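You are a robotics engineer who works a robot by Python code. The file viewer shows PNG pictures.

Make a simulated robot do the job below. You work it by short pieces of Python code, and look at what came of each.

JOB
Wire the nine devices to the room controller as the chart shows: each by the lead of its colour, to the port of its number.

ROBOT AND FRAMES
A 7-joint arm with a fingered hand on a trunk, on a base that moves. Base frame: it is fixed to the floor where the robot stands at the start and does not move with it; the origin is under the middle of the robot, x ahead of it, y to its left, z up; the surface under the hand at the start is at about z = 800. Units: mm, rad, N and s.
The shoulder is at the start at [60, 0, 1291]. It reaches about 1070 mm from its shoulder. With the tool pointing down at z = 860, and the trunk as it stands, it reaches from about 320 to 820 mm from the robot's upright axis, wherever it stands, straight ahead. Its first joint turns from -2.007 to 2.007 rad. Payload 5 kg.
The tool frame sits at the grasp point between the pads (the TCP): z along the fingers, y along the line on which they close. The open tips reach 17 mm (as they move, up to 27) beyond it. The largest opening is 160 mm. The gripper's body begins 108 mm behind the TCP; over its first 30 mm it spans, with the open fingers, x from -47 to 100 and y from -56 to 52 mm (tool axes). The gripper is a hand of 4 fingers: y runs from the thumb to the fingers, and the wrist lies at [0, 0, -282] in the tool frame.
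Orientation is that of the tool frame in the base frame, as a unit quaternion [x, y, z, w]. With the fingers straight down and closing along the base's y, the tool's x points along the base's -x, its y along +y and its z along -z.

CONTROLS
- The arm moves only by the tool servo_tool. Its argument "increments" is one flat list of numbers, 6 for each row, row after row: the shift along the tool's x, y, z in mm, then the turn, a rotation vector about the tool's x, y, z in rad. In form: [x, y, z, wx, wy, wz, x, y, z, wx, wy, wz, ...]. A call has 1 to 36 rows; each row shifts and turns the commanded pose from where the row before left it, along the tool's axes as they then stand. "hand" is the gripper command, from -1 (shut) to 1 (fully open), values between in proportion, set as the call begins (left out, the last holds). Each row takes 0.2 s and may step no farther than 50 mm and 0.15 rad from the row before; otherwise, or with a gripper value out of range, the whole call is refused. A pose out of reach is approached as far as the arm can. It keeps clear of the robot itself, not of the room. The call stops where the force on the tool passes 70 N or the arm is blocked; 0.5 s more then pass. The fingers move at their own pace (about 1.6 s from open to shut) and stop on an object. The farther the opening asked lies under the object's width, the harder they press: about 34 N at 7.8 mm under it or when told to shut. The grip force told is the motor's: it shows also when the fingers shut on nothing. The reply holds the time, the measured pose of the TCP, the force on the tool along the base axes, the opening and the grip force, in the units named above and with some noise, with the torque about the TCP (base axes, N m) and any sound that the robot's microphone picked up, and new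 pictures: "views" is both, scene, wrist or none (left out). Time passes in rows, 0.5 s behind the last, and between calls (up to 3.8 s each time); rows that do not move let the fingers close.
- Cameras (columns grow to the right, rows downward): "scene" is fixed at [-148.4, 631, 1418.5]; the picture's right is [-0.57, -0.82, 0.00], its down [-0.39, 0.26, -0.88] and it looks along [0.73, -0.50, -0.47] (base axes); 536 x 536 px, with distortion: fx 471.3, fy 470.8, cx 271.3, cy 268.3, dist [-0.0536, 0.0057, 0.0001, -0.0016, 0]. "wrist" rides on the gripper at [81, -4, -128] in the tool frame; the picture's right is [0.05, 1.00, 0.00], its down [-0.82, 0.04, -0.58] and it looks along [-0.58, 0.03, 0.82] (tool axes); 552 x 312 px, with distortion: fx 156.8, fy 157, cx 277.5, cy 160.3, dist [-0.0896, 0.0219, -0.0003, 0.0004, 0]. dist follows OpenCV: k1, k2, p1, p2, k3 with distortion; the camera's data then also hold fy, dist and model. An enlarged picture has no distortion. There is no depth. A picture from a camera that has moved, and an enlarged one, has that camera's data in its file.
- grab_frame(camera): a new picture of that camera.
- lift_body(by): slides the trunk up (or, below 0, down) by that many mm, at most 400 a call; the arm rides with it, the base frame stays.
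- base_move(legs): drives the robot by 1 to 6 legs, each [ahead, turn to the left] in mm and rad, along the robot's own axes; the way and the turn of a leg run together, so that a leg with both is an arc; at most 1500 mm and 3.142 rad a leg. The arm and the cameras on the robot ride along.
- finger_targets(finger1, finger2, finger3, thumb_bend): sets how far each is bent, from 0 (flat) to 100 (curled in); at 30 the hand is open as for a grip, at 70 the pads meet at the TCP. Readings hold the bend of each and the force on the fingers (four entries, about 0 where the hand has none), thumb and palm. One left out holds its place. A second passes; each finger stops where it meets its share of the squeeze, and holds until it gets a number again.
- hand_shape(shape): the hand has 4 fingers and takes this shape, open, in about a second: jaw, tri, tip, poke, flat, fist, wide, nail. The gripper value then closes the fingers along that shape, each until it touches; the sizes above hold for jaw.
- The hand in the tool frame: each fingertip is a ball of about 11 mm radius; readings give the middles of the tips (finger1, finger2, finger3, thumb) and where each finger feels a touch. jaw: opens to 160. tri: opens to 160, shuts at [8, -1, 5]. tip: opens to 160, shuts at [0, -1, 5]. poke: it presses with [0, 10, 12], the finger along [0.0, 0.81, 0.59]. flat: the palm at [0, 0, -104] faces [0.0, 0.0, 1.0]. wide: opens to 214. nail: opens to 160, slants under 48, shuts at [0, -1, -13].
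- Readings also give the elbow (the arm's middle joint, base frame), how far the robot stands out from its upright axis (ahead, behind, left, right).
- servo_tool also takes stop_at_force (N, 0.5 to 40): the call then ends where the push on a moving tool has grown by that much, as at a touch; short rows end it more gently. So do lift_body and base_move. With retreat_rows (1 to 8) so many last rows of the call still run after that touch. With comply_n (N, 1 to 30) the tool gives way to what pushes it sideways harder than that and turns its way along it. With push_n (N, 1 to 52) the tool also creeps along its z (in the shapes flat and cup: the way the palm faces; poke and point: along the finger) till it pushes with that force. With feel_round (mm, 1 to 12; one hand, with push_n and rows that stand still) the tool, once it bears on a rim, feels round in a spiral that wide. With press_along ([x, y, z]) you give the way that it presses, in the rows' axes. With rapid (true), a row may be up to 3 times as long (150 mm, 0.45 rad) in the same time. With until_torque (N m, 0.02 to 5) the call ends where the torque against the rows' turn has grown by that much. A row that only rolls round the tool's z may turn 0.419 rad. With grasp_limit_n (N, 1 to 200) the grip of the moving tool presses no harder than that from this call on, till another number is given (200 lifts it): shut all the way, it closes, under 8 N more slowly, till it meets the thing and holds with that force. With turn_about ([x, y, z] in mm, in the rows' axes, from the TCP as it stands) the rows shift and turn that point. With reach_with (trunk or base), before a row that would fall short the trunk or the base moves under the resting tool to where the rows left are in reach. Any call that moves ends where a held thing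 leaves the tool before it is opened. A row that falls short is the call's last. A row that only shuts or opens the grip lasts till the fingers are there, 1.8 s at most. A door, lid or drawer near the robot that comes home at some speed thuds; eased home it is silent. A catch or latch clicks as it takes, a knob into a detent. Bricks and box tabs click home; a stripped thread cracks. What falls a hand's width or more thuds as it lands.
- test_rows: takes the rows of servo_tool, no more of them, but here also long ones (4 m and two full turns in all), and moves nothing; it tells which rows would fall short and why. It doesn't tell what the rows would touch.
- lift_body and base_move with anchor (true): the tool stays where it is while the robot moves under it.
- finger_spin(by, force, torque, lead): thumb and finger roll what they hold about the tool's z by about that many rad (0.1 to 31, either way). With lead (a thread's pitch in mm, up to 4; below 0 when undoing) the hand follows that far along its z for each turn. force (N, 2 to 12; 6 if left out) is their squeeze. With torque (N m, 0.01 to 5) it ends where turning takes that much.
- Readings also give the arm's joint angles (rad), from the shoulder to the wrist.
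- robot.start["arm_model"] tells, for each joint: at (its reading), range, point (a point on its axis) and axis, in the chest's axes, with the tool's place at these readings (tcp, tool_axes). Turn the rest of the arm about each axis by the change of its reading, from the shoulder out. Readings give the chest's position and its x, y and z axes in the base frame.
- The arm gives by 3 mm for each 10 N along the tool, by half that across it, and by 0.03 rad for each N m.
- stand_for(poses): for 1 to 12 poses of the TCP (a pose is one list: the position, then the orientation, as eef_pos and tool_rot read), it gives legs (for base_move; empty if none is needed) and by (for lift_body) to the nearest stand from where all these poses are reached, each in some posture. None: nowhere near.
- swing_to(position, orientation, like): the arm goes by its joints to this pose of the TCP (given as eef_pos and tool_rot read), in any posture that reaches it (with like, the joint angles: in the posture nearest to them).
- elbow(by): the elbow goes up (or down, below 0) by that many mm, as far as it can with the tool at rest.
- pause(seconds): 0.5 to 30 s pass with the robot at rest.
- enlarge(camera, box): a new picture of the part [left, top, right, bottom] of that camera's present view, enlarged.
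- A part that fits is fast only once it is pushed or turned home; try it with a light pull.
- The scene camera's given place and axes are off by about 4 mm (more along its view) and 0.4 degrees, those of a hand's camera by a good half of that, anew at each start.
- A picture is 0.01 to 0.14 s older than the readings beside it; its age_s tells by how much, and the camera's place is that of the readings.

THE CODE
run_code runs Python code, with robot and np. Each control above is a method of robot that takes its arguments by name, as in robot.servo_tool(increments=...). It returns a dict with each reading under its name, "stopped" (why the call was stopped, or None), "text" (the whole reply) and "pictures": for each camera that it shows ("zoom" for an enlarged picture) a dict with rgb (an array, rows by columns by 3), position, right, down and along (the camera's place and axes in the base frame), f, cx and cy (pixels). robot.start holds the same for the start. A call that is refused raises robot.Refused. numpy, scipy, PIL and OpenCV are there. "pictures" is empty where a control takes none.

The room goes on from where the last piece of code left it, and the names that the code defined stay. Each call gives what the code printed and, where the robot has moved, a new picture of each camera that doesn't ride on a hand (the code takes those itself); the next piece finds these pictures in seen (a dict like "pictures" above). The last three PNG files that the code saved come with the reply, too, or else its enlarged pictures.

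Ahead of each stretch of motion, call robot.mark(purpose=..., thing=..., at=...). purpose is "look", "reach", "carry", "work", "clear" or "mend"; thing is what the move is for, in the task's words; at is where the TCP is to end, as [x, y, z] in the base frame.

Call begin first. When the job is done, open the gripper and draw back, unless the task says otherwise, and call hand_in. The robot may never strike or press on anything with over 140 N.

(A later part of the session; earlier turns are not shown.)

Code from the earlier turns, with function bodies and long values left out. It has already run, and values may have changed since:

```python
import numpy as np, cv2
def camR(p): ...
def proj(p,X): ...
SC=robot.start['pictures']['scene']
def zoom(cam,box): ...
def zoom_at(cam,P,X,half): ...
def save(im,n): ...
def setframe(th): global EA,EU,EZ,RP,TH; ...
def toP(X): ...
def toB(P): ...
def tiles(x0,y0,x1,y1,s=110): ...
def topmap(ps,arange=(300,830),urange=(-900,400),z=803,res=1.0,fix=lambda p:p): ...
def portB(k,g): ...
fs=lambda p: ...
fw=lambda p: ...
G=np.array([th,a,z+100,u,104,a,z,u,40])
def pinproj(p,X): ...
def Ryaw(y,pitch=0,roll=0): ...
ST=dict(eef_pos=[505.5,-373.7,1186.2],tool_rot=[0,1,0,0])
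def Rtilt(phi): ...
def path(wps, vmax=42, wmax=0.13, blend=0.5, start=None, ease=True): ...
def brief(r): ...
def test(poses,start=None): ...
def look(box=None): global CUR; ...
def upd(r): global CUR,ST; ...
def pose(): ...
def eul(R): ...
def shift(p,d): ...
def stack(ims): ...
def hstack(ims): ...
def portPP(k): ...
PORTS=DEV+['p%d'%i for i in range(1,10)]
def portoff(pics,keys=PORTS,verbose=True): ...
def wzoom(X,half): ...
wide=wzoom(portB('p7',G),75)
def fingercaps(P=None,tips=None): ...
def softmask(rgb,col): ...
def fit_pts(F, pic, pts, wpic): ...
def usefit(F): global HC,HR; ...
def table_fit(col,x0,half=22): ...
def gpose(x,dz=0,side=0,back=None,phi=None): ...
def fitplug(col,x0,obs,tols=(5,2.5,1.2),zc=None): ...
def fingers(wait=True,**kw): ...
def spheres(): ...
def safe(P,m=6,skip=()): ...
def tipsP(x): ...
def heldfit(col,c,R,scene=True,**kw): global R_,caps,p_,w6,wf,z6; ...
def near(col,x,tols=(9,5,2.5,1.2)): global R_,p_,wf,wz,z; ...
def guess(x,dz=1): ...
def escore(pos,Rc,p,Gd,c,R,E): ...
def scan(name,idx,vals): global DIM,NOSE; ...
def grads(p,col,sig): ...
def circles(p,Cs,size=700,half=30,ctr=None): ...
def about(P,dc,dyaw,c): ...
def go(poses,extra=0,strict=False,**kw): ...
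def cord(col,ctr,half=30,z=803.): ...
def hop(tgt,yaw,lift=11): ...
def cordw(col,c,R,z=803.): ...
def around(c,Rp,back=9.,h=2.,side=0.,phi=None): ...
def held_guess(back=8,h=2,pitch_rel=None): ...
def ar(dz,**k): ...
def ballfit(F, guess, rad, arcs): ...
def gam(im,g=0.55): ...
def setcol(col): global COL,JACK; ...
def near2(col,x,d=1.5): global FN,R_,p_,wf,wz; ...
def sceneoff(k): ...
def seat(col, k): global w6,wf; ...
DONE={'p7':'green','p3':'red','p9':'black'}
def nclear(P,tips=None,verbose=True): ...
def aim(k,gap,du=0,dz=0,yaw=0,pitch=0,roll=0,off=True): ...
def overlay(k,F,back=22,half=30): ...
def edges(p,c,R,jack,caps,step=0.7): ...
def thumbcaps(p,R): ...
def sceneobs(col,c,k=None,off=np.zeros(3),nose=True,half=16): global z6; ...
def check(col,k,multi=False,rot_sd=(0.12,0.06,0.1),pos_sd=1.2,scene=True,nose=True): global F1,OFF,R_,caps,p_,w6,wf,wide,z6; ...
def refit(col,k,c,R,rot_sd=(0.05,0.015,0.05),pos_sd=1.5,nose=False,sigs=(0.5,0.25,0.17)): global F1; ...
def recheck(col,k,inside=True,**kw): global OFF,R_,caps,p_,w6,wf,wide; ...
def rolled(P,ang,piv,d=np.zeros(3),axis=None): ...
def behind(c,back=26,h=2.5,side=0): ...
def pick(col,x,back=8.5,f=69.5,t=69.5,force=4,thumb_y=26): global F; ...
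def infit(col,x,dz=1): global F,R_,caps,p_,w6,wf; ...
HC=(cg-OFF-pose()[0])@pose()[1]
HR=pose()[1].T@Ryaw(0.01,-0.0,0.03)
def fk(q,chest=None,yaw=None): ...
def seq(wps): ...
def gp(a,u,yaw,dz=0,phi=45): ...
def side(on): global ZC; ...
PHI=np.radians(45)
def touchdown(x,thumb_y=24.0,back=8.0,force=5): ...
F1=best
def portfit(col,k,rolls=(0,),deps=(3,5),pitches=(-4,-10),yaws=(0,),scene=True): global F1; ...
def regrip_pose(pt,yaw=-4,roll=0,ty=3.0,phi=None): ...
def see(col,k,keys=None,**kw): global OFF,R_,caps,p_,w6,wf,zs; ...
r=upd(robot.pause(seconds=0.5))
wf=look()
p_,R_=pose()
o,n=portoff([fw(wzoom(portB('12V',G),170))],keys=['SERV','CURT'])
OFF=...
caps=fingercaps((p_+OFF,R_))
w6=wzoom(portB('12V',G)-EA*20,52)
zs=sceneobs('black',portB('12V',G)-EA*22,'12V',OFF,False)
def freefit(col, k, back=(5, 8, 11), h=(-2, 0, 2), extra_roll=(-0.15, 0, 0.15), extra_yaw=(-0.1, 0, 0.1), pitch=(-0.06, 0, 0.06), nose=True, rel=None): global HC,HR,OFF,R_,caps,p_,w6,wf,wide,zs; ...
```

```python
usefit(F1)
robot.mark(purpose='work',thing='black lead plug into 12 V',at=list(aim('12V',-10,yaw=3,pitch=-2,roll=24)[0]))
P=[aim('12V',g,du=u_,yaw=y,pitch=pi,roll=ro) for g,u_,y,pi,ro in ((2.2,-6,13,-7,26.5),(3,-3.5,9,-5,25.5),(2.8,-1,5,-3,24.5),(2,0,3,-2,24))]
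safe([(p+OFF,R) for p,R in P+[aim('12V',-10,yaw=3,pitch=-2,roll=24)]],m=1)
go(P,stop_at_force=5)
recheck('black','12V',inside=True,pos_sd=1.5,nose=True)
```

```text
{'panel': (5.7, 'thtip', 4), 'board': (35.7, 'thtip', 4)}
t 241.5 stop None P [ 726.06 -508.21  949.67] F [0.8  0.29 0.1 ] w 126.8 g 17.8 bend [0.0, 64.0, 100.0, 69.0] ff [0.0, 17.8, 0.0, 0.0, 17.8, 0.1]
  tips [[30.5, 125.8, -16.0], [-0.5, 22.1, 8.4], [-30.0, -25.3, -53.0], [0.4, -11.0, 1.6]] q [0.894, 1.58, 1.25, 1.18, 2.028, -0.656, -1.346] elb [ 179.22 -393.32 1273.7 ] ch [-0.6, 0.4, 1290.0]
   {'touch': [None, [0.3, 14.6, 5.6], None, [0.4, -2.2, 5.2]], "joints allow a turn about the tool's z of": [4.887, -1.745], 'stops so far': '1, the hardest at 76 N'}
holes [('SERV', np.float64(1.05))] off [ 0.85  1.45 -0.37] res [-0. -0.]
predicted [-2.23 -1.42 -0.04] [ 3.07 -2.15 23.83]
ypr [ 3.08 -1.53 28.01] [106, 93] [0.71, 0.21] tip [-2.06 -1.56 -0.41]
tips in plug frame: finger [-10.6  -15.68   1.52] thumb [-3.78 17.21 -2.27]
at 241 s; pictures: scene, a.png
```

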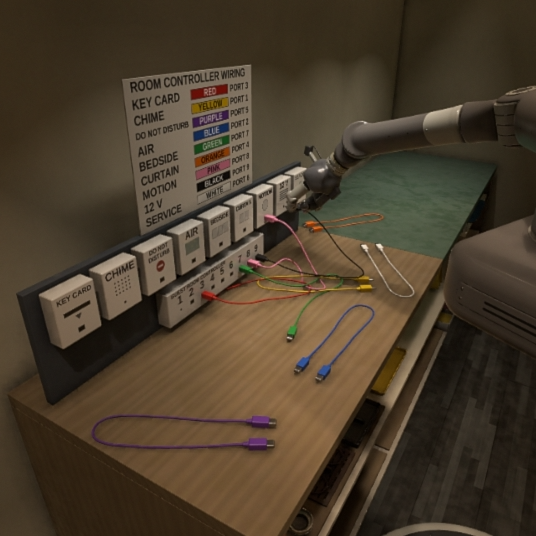

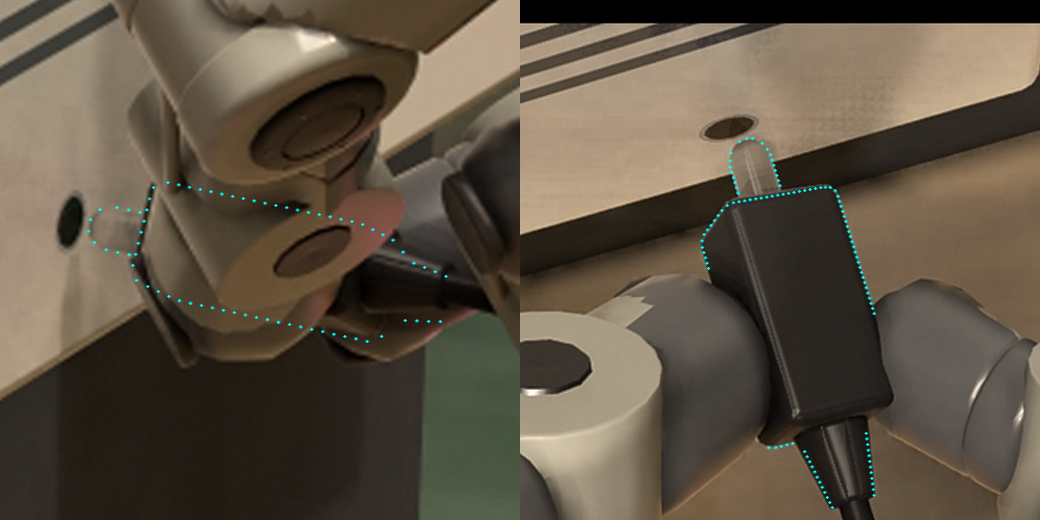

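```python
usefit(F1); y_,p__,r_=eul(F1['R'])
go([aim('12V',g,du=u_,yaw=2.5,pitch=p__,roll=r_) for g,u_ in ((1.5,-.2),(0,0),(-2,0),(-4,0),(-6,0),(-8,0),(-10,0),(-12,0),(-13.5,0),(-15,0))],extra=1,stop_at_force=16)
recheck('black','12V',inside=True,pos_sd=2)
```

```text
t 244.2 stop stopped in row 11: the force on the tool changed by as much as was asked; the commanded pose now lies on the row's line, as far along as the tool got P [ 732.41 -509.21  947.39] F [-8.32 -7.8  -5.  ] w 149.4 g 7.3 bend [0.0, 72.0, 100.0, 63.0] ff [0.1, 6.1, 0.1, 0.0, 9.0, 0.0]
  tips [[30.5, 125.8, -16.0], [-0.5, 6.7, 4.3], [-30.0, -25.3, -53.0], [0.0, -34.4, 7.9]] q [0.866, 1.581, 1.246, 1.141, 2.033, -0.672, -1.339] elb [ 190.63 -389.52 1274.8 ] ch [-0.1, -1.7, 1289.5]
   {'touch': [None, [-0.8, -1.0, 3.9], None, [6.9, -37.3, 23.5]], "joints allow a turn about the tool's z of": [4.887, -1.745], 'stops so far': '1, the hardest at 76 N', 'stopped in row 11': "the force on the tool changed by as much as was asked; the commanded pose now lies on the row's line, as far along as the tool got"}
holes [('SERV', np.float64(1.04))] off [ 0.6   1.33 -0.48] res [-0. -0.]
predicted [ 5.33 -2.6  -1.88] [ 2.63 -0.84 27.75]
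ypr [-0.7   2.39 23.44] [82, 95] [0.23, 0.15] tip [ 3.95 -4.01 -1.48]
tips in plug frame: finger [-6.83 -1.33 -1.77] thumb [  6.32  36.51 -11.65]
at 245 s; pictures: scene, a.png
```

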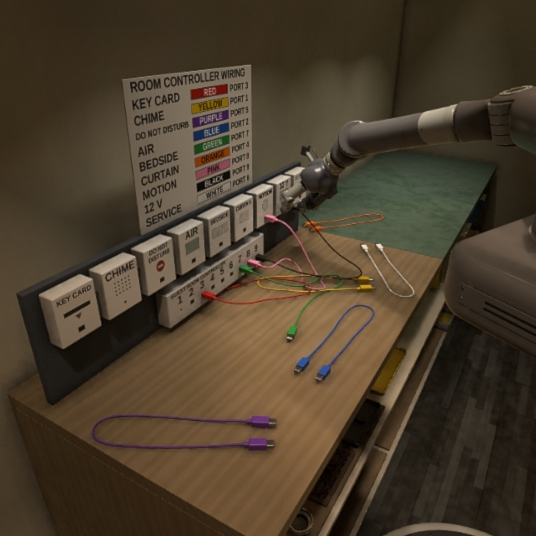

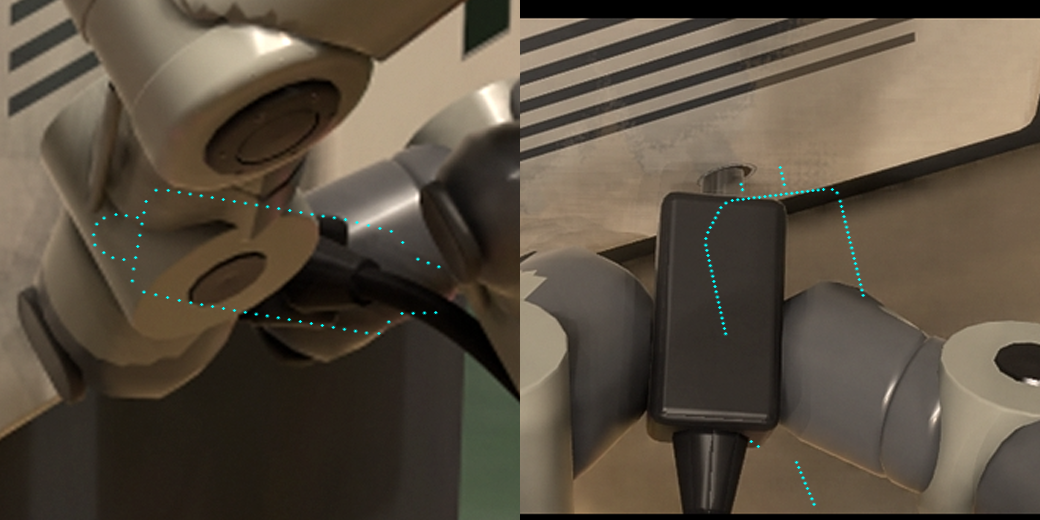

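```python
fingers(thumb_bend=88,wait=False)
see('black','12V',rolls=(10,20,30),deps=(3,4,5,6,7,8,9),pitches=(4,0,-4),yaws=(-8,-4,0,4,8,12),scene=False)
```

```text
t 245.8 stop None P [ 735.18 -506.14  948.55] F [-5.99  1.83 -0.3 ] w 131.6 g 17.3 bend [0.0, 67.0, 100.0, 68.0] ff [0.1, 17.5, 0.1, 0.1, 17.3, 0.0]
  tips [[30.5, 125.8, -16.0], [-0.7, 16.5, 7.2], [-30.0, -25.3, -53.0], [-0.1, -15.5, 3.5]] q [0.86, 1.58, 1.246, 1.147, 2.033, -0.668, -1.332] elb [ 190.45 -389.66 1274.6 ] ch [-0.3, 0.1, 1291.2]
   {'mean force': [-4.7, -2.68, 0.06], 'touch': [None, [0.0, 10.3, 5.3], None, [-0.6, -6.6, 6.6]], 'stops so far': '1, the hardest at 76 N'}
holes [('SERV', np.float64(1.02))] off [ 1.1   1.55 -0.38] res [-0. -0.]
ypr [-4.97  5.41 21.63] tip [ 4.47 -0.36 -0.36] [0.82] [114]
tips in plug frame: finger [ -4.7  -15.23  -3.72] thumb [-1.59 16.76 -5.92]
at 246 s; pictures: scene, a.png
```

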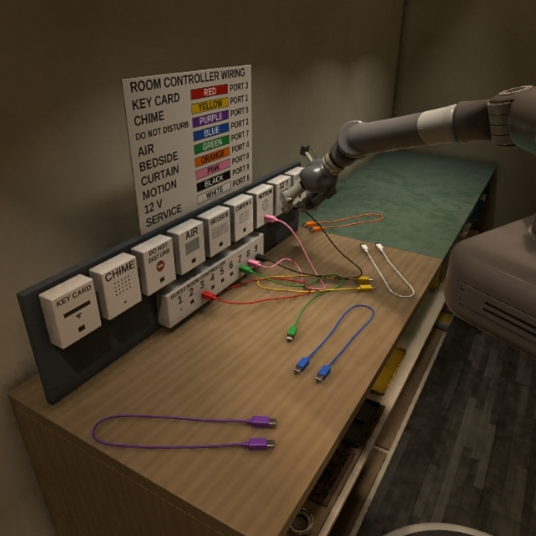

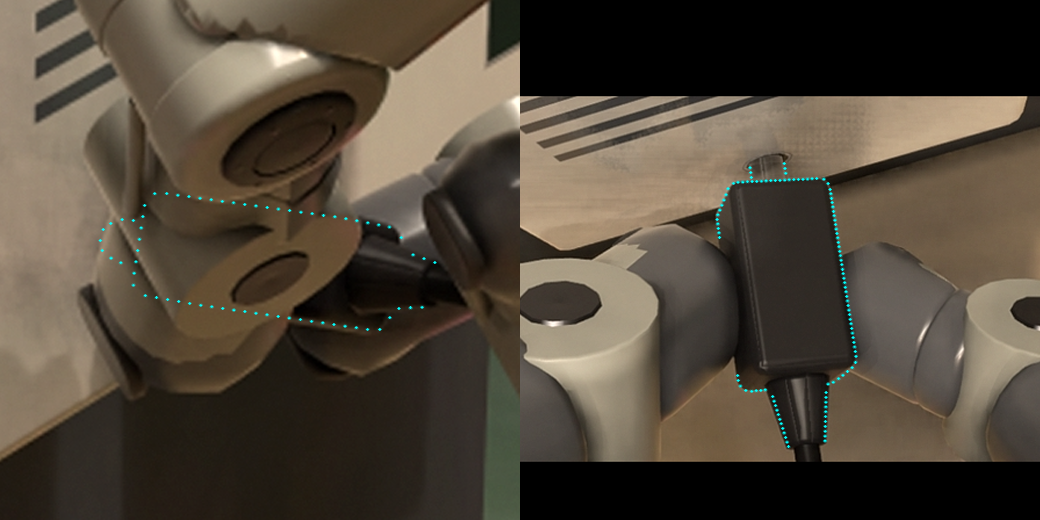

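```python
usefit(F1); y_,p__,r_=eul(F1['R']); p1,R1=pose(); piv=portB('12V',G)+EA*2-OFF
P=[]
for k_,d in ((.35,0),(.7,.6),(1,1.8),(1,3.4),(1,5),(1,6.4),(1,7.6)):
    Q=rolled((p1,R1),5.5*k_,piv,axis=EZ); Q=rolled(Q,-4*k_,piv,EA*d,axis=EU); P.append(Q)
go(P,extra=1,stop_at_force=12)
see('black','12V',rolls=(10,20,30),deps=(5,6,7,8,9,10),pitches=(4,0,-4),yaws=(-4,0,4),scene=False)
```

```text
t 247.6 stop None P [ 740.53 -508.86  946.55] F [-9.44  1.79  0.4 ] w 131.6 g 17.7 bend [0.0, 67.0, 100.0, 68.0] ff [0.0, 17.4, 0.1, 0.0, 18.6, 0.0]
  tips [[30.5, 125.8, -16.0], [-0.7, 16.5, 7.2], [-30.0, -25.3, -53.0], [-0.1, -15.5, 3.5]] q [0.88, 1.681, 1.365, 1.08, 2.105, -0.716, -1.581] elb [ 184.32 -387.65 1237.9 ] ch [-0.5, 0.1, 1291.2]
   {'touch': [None, [0.0, 10.1, 5.3], None, [0.1, -7.3, 7.0]], "joints allow a turn about the tool's z of": [5.061, -1.396], 'heard': 'snap', 'stops so far': '1, the hardest at 76 N'}
holes [('SERV', np.float64(1.02))] off [ 0.88  1.45 -0.39] res [-0. -0.]
ypr [ 1.26  3.94 23.3 ] tip [ 9.75  0.25 -0.24] [0.83] [83]
tips in plug frame: finger [ -4.1  -15.85  -4.42] thumb [-1.03 16.09 -7.31]
at 248 s; pictures: scene, a.png
```

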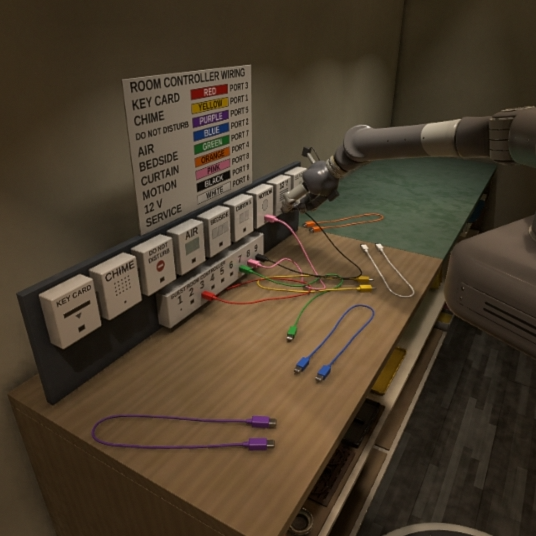

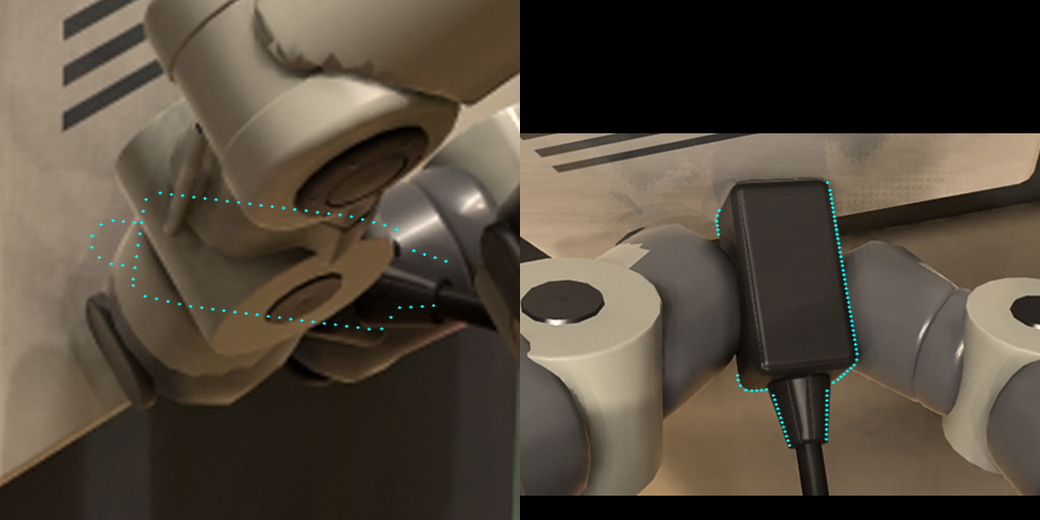

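```python
p1,R1=pose()
robot.mark(purpose='work',thing='light pull on black plug in 12 V',at=list(p1-EA*3))
r=go([(p1-EA*d,R1) for d in (3,5.5,7.5)],extra=2)
see('black','12V',rolls=(10,20,30),deps=(7,8,9,10),pitches=(4,0,-4),yaws=(-4,0,4),scene=False)
tipa=toP(F1['c']+F1['R'][:,0]*25)[0]-portPP('12V')[0]
assert toP(r['mean force'])[0]>2.5 and tipa>9
DONE['12V']='black'
p1,R1=pose()
robot.mark(purpose='clear',thing='black plug in 12 V',at=list(p1-EA*60+EZ*45))
fingers(finger2=63.5,thumb_bend=64,wait=False)
p1,R1=pose()
go(path([(p1-EA*10+R1@[8,0,-8]*1.2,R1),(p1-EA*65+EZ*55,Ryaw(-0.1)@Rtilt(PHI))],vmax=30,wmax=0.1))
TL=tiles(150,200,460,400)
save(topmap(TL,(330,830),(-850,130),res=0.9,fix=fs),'b.png')
```

```text
t 248.6 stop None P [ 739.49 -509.41  946.92] F [ 4.25 -2.   -0.1 ] w 131.6 g 16.3 bend [0.0, 66.0, 100.0, 68.0] ff [0.0, 16.9, 0.1, 0.1, 14.9, 0.0]
  tips [[30.5, 125.8, -16.0], [0.3, 18.5, 7.2], [-30.0, -25.3, -53.0], [-0.1, -15.5, 3.5]] q [0.894, 1.679, 1.361, 1.1, 2.1, -0.703, -1.576] elb [ 181.74 -391.97 1242.5 ] ch [-0.8, 0.2, 1289.5]
   {'mean force': [5.15, 0.27, -0.05], 'touch': [None, [-0.3, 10.3, 6.0], None, [0.0, -6.1, 6.0]], "joints allow a turn about the tool's z of": [5.061, -1.396], 'stops so far': '1, the hardest at 76 N'}
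no holes
ypr [ 0.63  4.66 25.4 ] tip [ 9.93 -0.72 -0.68] [0.85] [81]
tips in plug frame: finger [ -4.75 -17.61  -2.35] thumb [-2.48 16.11 -7.61]
t 249.5 stop None P [ 736.18 -507.54  946.24] F [ 0.1  -0.49  0.  ] w 142.0 g 0.0 bend [0.0, 63.0, 100.0, 62.0] ff [0.0, 0.0, 0.1, 0.1, 0.1, 0.0]
  tips [[30.5, 125.8, -16.0], [-1.5, 24.6, 6.2], [-30.0, -25.3, -53.0], [0.1, -25.9, 3.2]] q [0.897, 1.679, 1.361, 1.103, 2.1, -0.703, -1.576] elb [ 178.27 -391.11 1243.  ] ch [0.4, 0.4, 1290.3]
   {'mean force': [1.24, 0.45, 0.08], 'stops so far': '1, the hardest at 76 N'}
t 251.0 stop None P [ 673.11 -506.88 1001.43] F [ 0.95 -0.34  0.2 ] w 140.2 g 0.1 bend [0.0, 63.0, 100.0, 64.0] ff [0.1, 0.0, 0.0, 0.0, 0.1, 0.0]
  tips [[30.5, 125.8, -16.0], [-1.5, 24.6, 6.2], [-30.0, -25.3, -53.0], [-0.3, -25.0, 4.0]] q [1.086, 1.459, 1.236, 1.484, 1.829, -0.536, -1.407] elb [ 105.88 -411.29 1317.2 ] ch [0.7, 0.2, 1290.3]
   {"joints allow a turn about the tool's z of": [5.236, -1.571], 'stops so far': '1, the hardest at 76 N'}
at 251 s; pictures: scene, a.png, b.png
```

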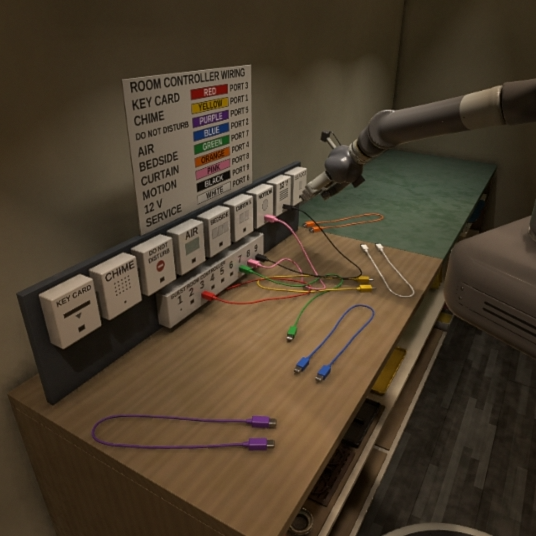

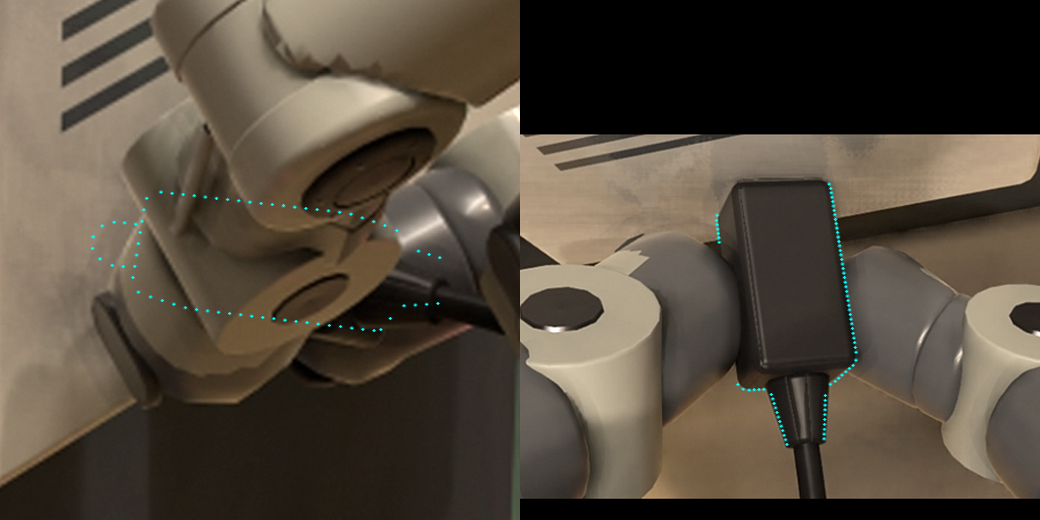

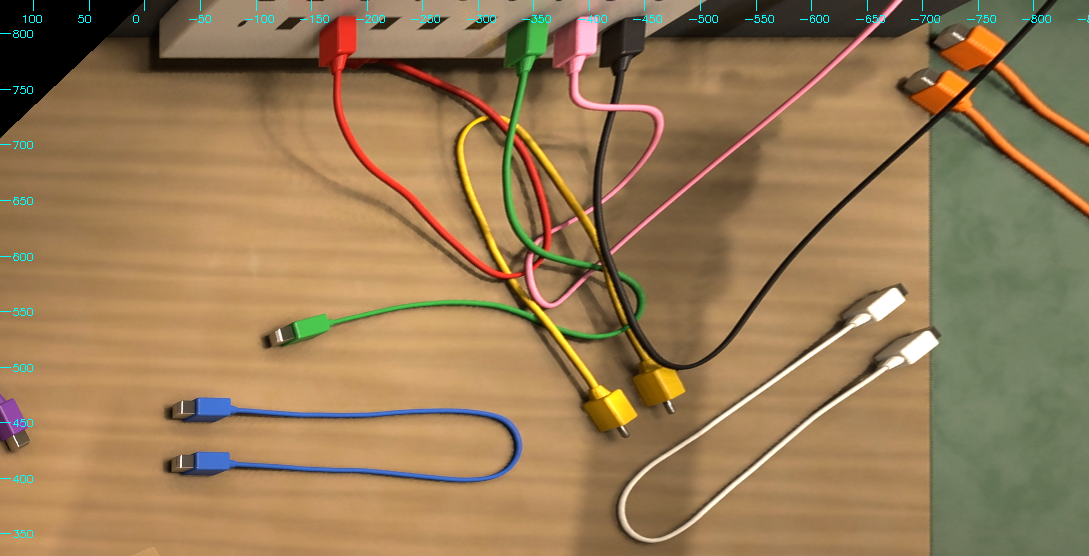

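```python
ims=[gam(zoom_at('scene',SC,toB(x),h)['rgb'],.8) for x,h in (([550,-400,805],24),([610,-350,805],24),([700,-320,805],26),([480,-440,807],20))]
save(stack([hstack(ims[:2]),hstack(ims[2:])]),'a.png')
wf=look(); save(cv2.resize(gam(wf['rgb'],.8),None,fx=2,fy=2),'b.png')
```

```text
at 251 s; pictures: a.png, b.png
```

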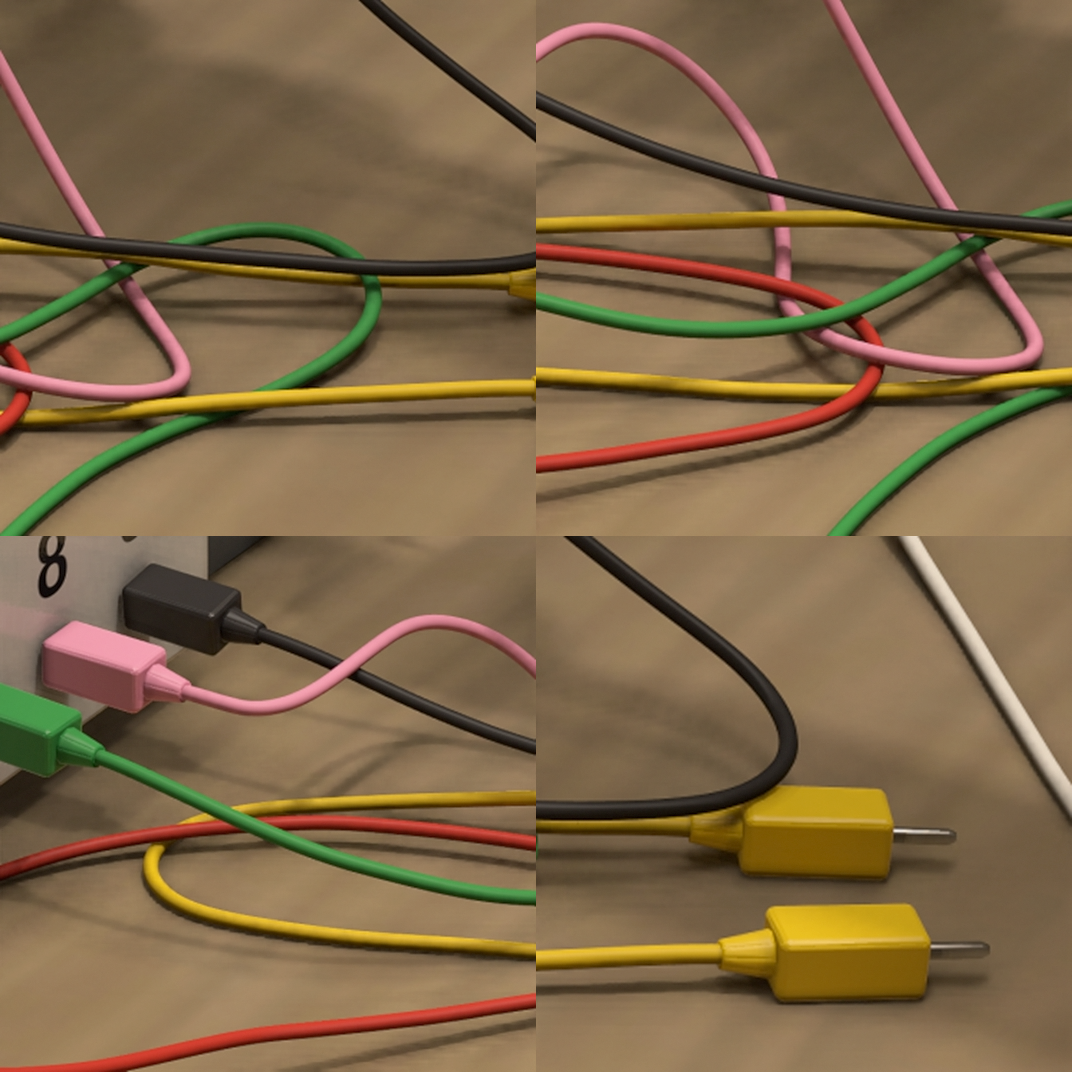

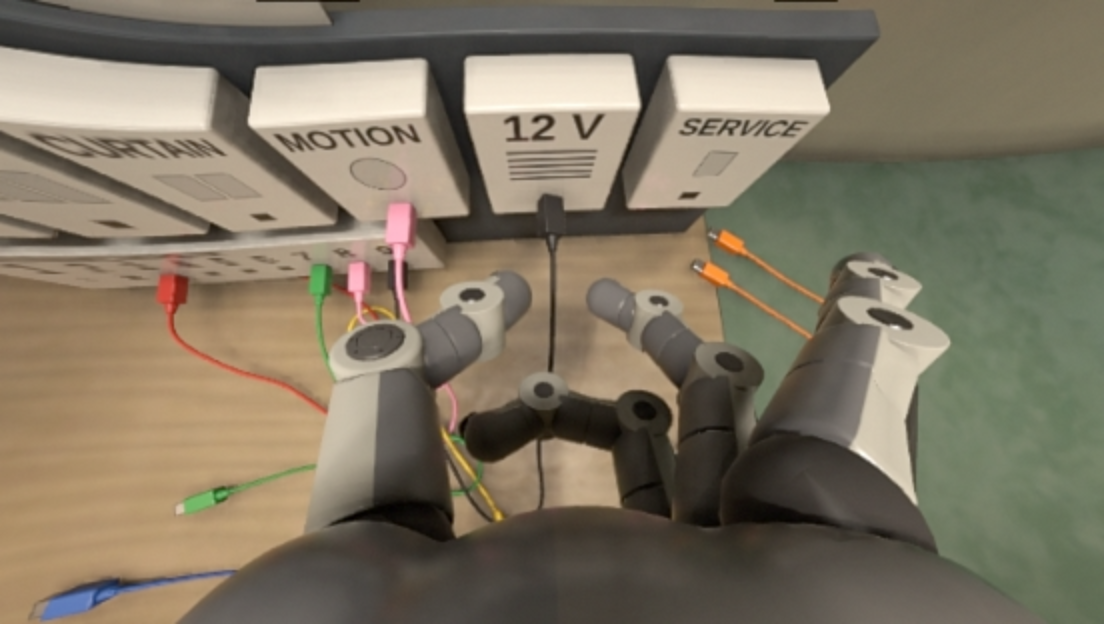

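```python
zs_=fs(zoom_at('scene',SC,toB([660,-200,822]),50)); wz=fw(wzoom(toB([680,-170,825]),60))
save(hstack([gam(zs_['rgb'],.8),gam(wz['rgb'],.8)]),'a.png')
```

```text
at 251 s; pictures: a.png
```

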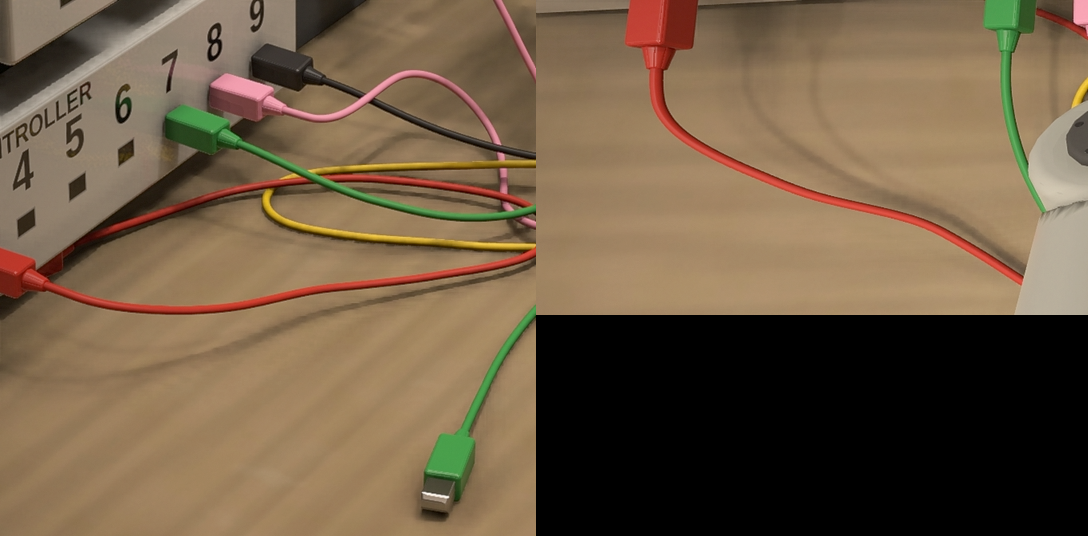

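```python
def cord3d(col,pics,arange,urange,zrange=(802,860),st=2.0,thr=0.65):
    A,U,Z=np.meshgrid(np.arange(*arange,st),np.arange(*urange,st),np.arange(*zrange,st),indexing='ij'); X=np.stack([A,U,Z],-1).reshape(-1,3); B=toB(X); ok=np.ones(len(X),bool)
    for p in pics:
        m=softmask(cv2.GaussianBlur(p['rgb'],(0,0),0.8),col)>thr; uv=np.round(pinproj(p,B)).astype(int); H,Wd=m.shape
        ins=(uv[:,0]>=0)&(uv[:,1]>=0)&(uv[:,0]<Wd)&(uv[:,1]<H); ok&=ins; ok[ins]&=m[uv[ins,1],uv[ins,0]]
    return X[ok]
X=cord3d('red',[zs_,wz],(580,735),(-320,-100))
for a in range(720,590,-10):
    q=X[np.abs(X[:,0]-a)<2.1]
    if len(q): print(a,len(q),np.median(q,0),q.std(0))
```

```text
720 42 [ 722. -128.  853.] [1.45 6.99 5.21]
710 7 [ 710. -120.  844.] [1.67 0.7  0.99]
700 10 [ 700. -122.  842.] [1.66 1.28 0.92]
690 11 [ 690. -130.  838.] [1.59 2.26 1.15]
680 13 [ 680. -142.  834.] [1.66 2.66 1.23]
670 19 [ 670. -156.  830.] [1.65 3.31 1.36]
660 19 [ 660. -178.  824.] [1.58 4.27 1.37]
650 25 [ 650. -202.  818.] [1.57 5.31 1.65]
640 25 [ 640. -230.  816.] [ 1.63 17.26 20.81]
630 23 [ 630. -268.  850.] [ 1.56 16.4  20.11]
620 24 [ 620. -258.  811.] [ 1.73 15.23 18.76]
610 2 [ 612. -264.  809.] [0. 0. 1.]
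at 251 s; pictures: none, as the robot has not moved
```

```python
def tippose(P,yaw=0,phi=45,roll=0):
    Rn=Ryaw(np.radians(yaw),0,np.radians(roll))@Rtilt(np.radians(phi)); return toB(P)-Rn@np.array([0,0,5.]),Rn
W=[tippose([650,-330,985],-5),tippose([690,-135,915],-5),tippose([703,-126,868],-5)]
P=path(W,vmax=45); safe(P,m=5); r=test(P+[tippose([704,-126,822],-5),tippose([660,-50,828],-5),tippose([620,170,835],-5)]); assert 'every row' in r['text']
robot.mark(purpose='reach',thing='red lead, to draw it free of the pink loop',at=list(tippose([704,-126,822],-5)[0]))
go(P)
wf=look(); save(cv2.resize(gam(wf['rgb'],.8),None,fx=2,fy=2),'a.png')
p_,R_=pose(); print([toP(p_+R_@t) for t in ST['fingertips']])
```

```text
{}
15 every row is in reach
fingertips at the last pose, as now bent (base frame): [[537.0, 303.0, 873.0], [497.0, 396.0, 837.0], [421.0, 421.0, 857.0], [478.0, 442.0, 838.0]]
t 253.9 stop None P [ 698.7  -126.19  874.38] F [ 0.81 -0.38  0.8 ] w 140.2 g 0.0 bend [0.0, 63.0, 100.0, 64.0] ff [0.0, 0.0, 0.0, 0.0, 0.1, 0.0]
  tips [[30.5, 125.8, -16.0], [-1.5, 24.6, 6.2], [-30.0, -25.3, -53.0], [-0.3, -25.0, 4.0]] q [0.759, 1.803, 1.187, 1.948, 0.726, -1.096, 0.0] elb [ 221.1  -363.53 1186.1 ] ch [0.4, -0.7, 1289.4]
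   {"joints allow a turn about the tool's z of": [0.175, -6.283], 'stops so far': '1, the hardest at 76 N'}
[array([ 698.05, -252.38,  907.37]), array([ 699.87, -150.99,  868.96]), array([642.44, -95.89, 890.7 ]), array([ 703.47, -101.52,  871.32])]
at 254 s; pictures: scene, a.png
```

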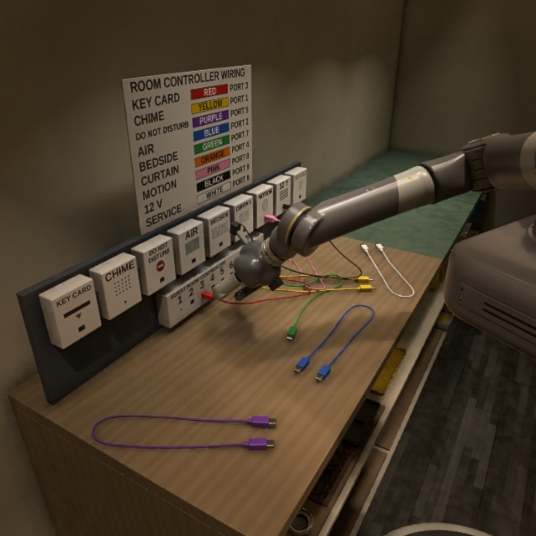

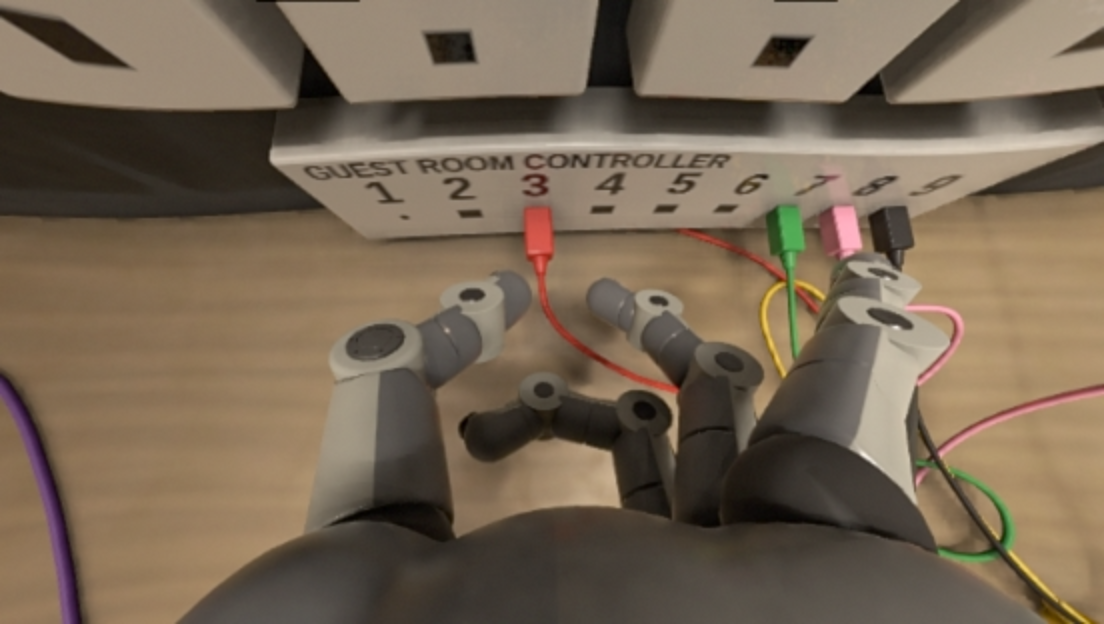

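```python
robot.mark(purpose='work',thing='draw the red lead free of the other leads',at=list(tippose([620,170,835],-5)[0]))
P=path([tippose([704,-126,820],-5),tippose([690,-100,819],-5),tippose([660,-40,822],-5)],vmax=5,blend=0.3,ease=False)
print(len(P)); go(P,stop_at_force=5)
def overview(name='b.png',ar=(330,830),ur=(-750,330)):
    global TL
    TL=tiles(80,200,440,470); save(topmap(TL,ar,ur,res=1.0,fix=fs),name)
wf=look(); save(cv2.resize(gam(wf['rgb'],.8),None,fx=2,fy=2),'a.png'); overview()
```

```text
30
t 260.2 stop None P [655.33 -40.92 823.  ] F [ 2.55 -1.86  0.2 ] w 140.2 g 0.2 bend [0.0, 62.0, 100.0, 64.0] ff [0.1, 0.0, 0.0, 0.1, 0.1, 0.0]
  tips [[30.5, 125.8, -16.0], [-0.4, 26.1, 7.5], [-30.0, -25.3, -53.0], [-0.3, -25.0, 4.0]] q [0.641, 1.871, 1.065, 2.011, 0.588, -1.267, 0.283] elb [ 253.32 -331.5  1157.6 ] ch [0.6, -0.5, 1289.8]
   {"joints allow a turn about the tool's z of": [0.0, -6.283], 'stops so far': '1, the hardest at 76 N'}
at 260 s; pictures: scene, a.png, b.png
```

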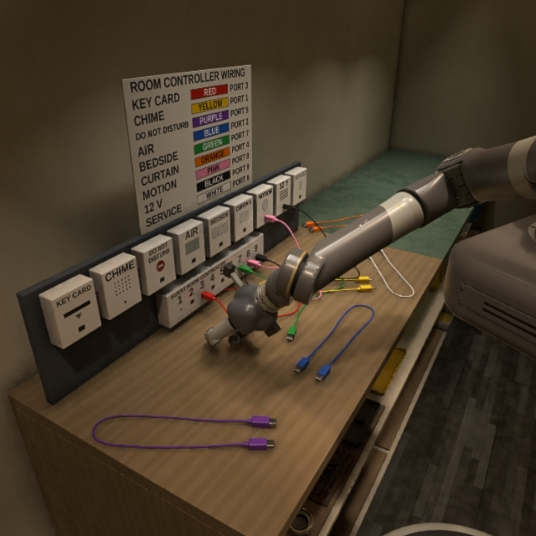

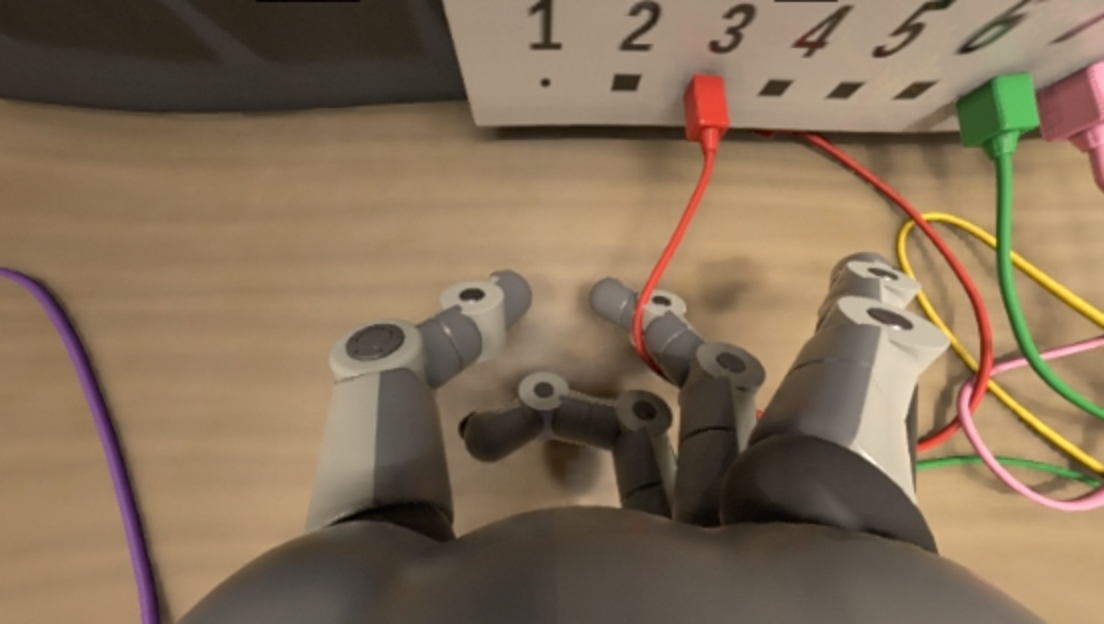

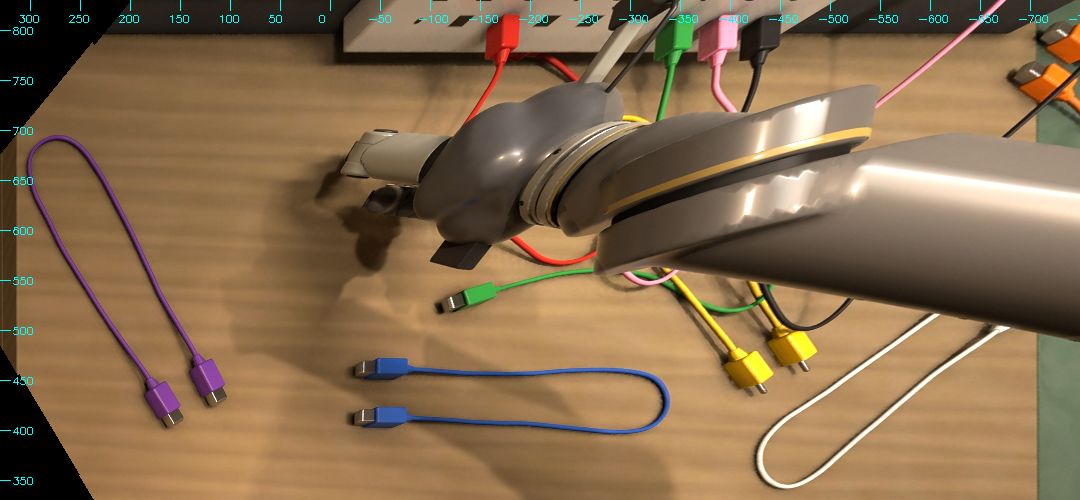

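```python
P=path([tippose([645,70,828],-5)],vmax=5,ease=False)
print(len(P)); go(P,stop_at_force=5)
wf=look(); save(cv2.resize(gam(wf['rgb'],.8),None,fx=2,fy=2),'a.png'); overview()
```

```text
23
t 265.2 stop None P [643.07  73.15 832.62] F [-0.74 -0.87  0.1 ] w 140.2 g 0.0 bend [0.0, 63.0, 100.0, 64.0] ff [0.0, 0.0, 0.0, 0.0, 0.0, 0.0]
  tips [[30.5, 125.8, -16.0], [0.1, 25.0, 6.0], [-30.0, -25.3, -53.0], [-0.3, -25.0, 4.0]] q [0.368, 1.895, 1.101, 2.014, 0.702, -1.546, 0.543] elb [ 327.16 -262.7  1148.8 ] ch [1.6, 1.4, 1290.2]
   {"joints allow a turn about the tool's z of": [0.0, -6.283], 'heard': 'pop', 'stops so far': '1, the hardest at 76 N'}
at 265 s; pictures: scene, a.png, b.png
```

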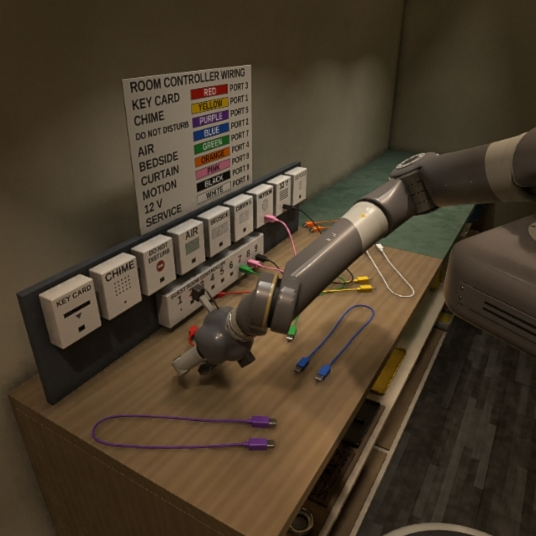

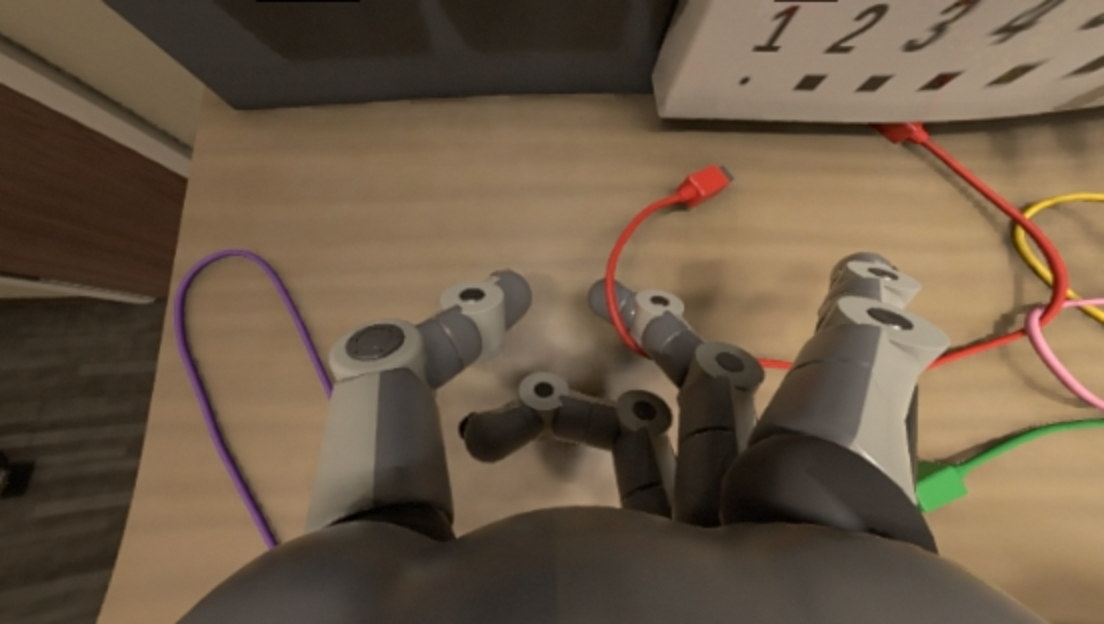

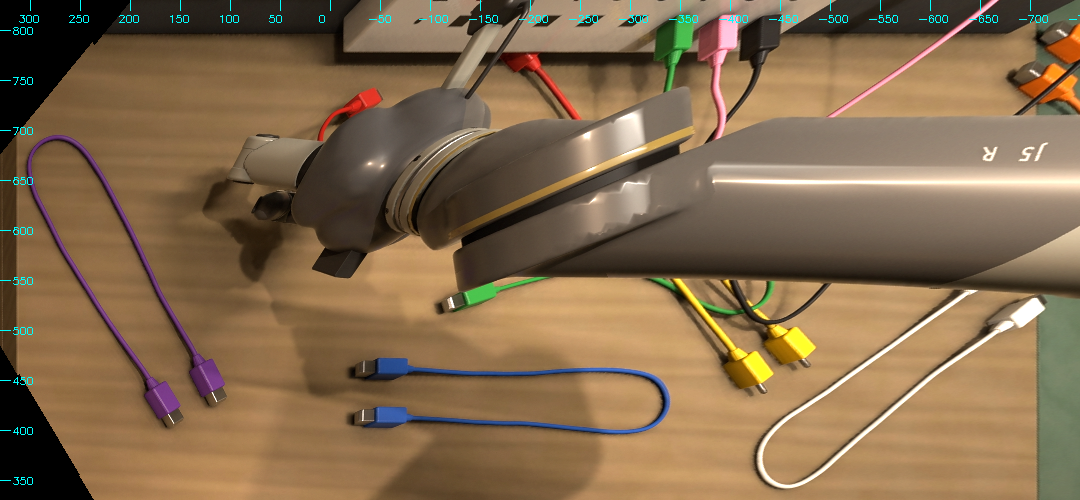

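```python
DONE.pop('p3')
wf=look()
a_=gam(wzoom(toB([762,-190,808]),30)['rgb'],.7); b_=gam(wzoom(toB([680,-230,808]),75)['rgb'],.8)
c_=gam(zoom_at('scene',SC,toB([755,-190,808]),16)['rgb'],.7); d_=gam(zoom_at('scene',SC,toB([740,-340,880]),36)['rgb'],.8)
save(stack([hstack([a_,b_]),hstack([c_,d_])]),'a.png')
```

```text
Traceback (most recent call last):
  File "code177", line 3, in <module>
    a_=gam(wzoom(toB([762,-190,808]),30)['rgb'],.7); b_=gam(wzoom(toB([680,-230,808]),75)['rgb'],.8)
                                                            ~~~~~^^^^^^^^^^^^^^^^^^^^^^^^
  File "code32", line 64, in wzoom
    u,v=proj(wf,X); return zoom('wrist',[u-half,v-half*.565,u+half,v+half*.565])
                           ~~~~^^^^^^^^^^^^^^^^^^^^^^^^^^^^^^^^^^^^^^^^^^^^^^^^^
  File "code4", line 37, in zoom
    def zoom(cam,box): return robot.enlarge(camera=cam,box=[float(b) for b in box])['pictures']['zoom']
                              ~~~~~~~~~~~~~^^^^^^^^^^^^^^^^^^^^^^^^^^^^^^^^^^^^^^^^
Refused: 573.5984193564816 is not a number from 0 to 552
at 265 s; pictures: 1127_zoom.png
```

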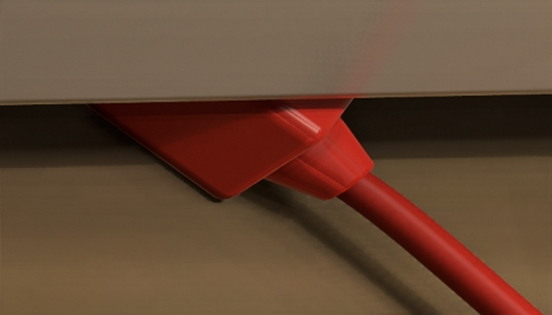

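```python
def wzoom(X,half):
    u,v=proj(wf,X); u=float(np.clip(u,half,552-half)); v=float(np.clip(v,half*.565,312-half*.565)); return zoom('wrist',[u-half,v-half*.565,u+half,v+half*.565])
a_=gam(wzoom(toB([762,-190,808]),30)['rgb'],.7); b_=gam(wzoom(toB([680,-230,808]),75)['rgb'],.8)
c_=gam(zoom_at('scene',SC,toB([755,-190,808]),16)['rgb'],.7); d_=gam(zoom_at('scene',SC,toB([740,-340,880]),36)['rgb'],.8)
save(stack([hstack([a_,b_]),hstack([c_,d_])]),'a.png')
```

```text
at 265 s; pictures: a.png
```

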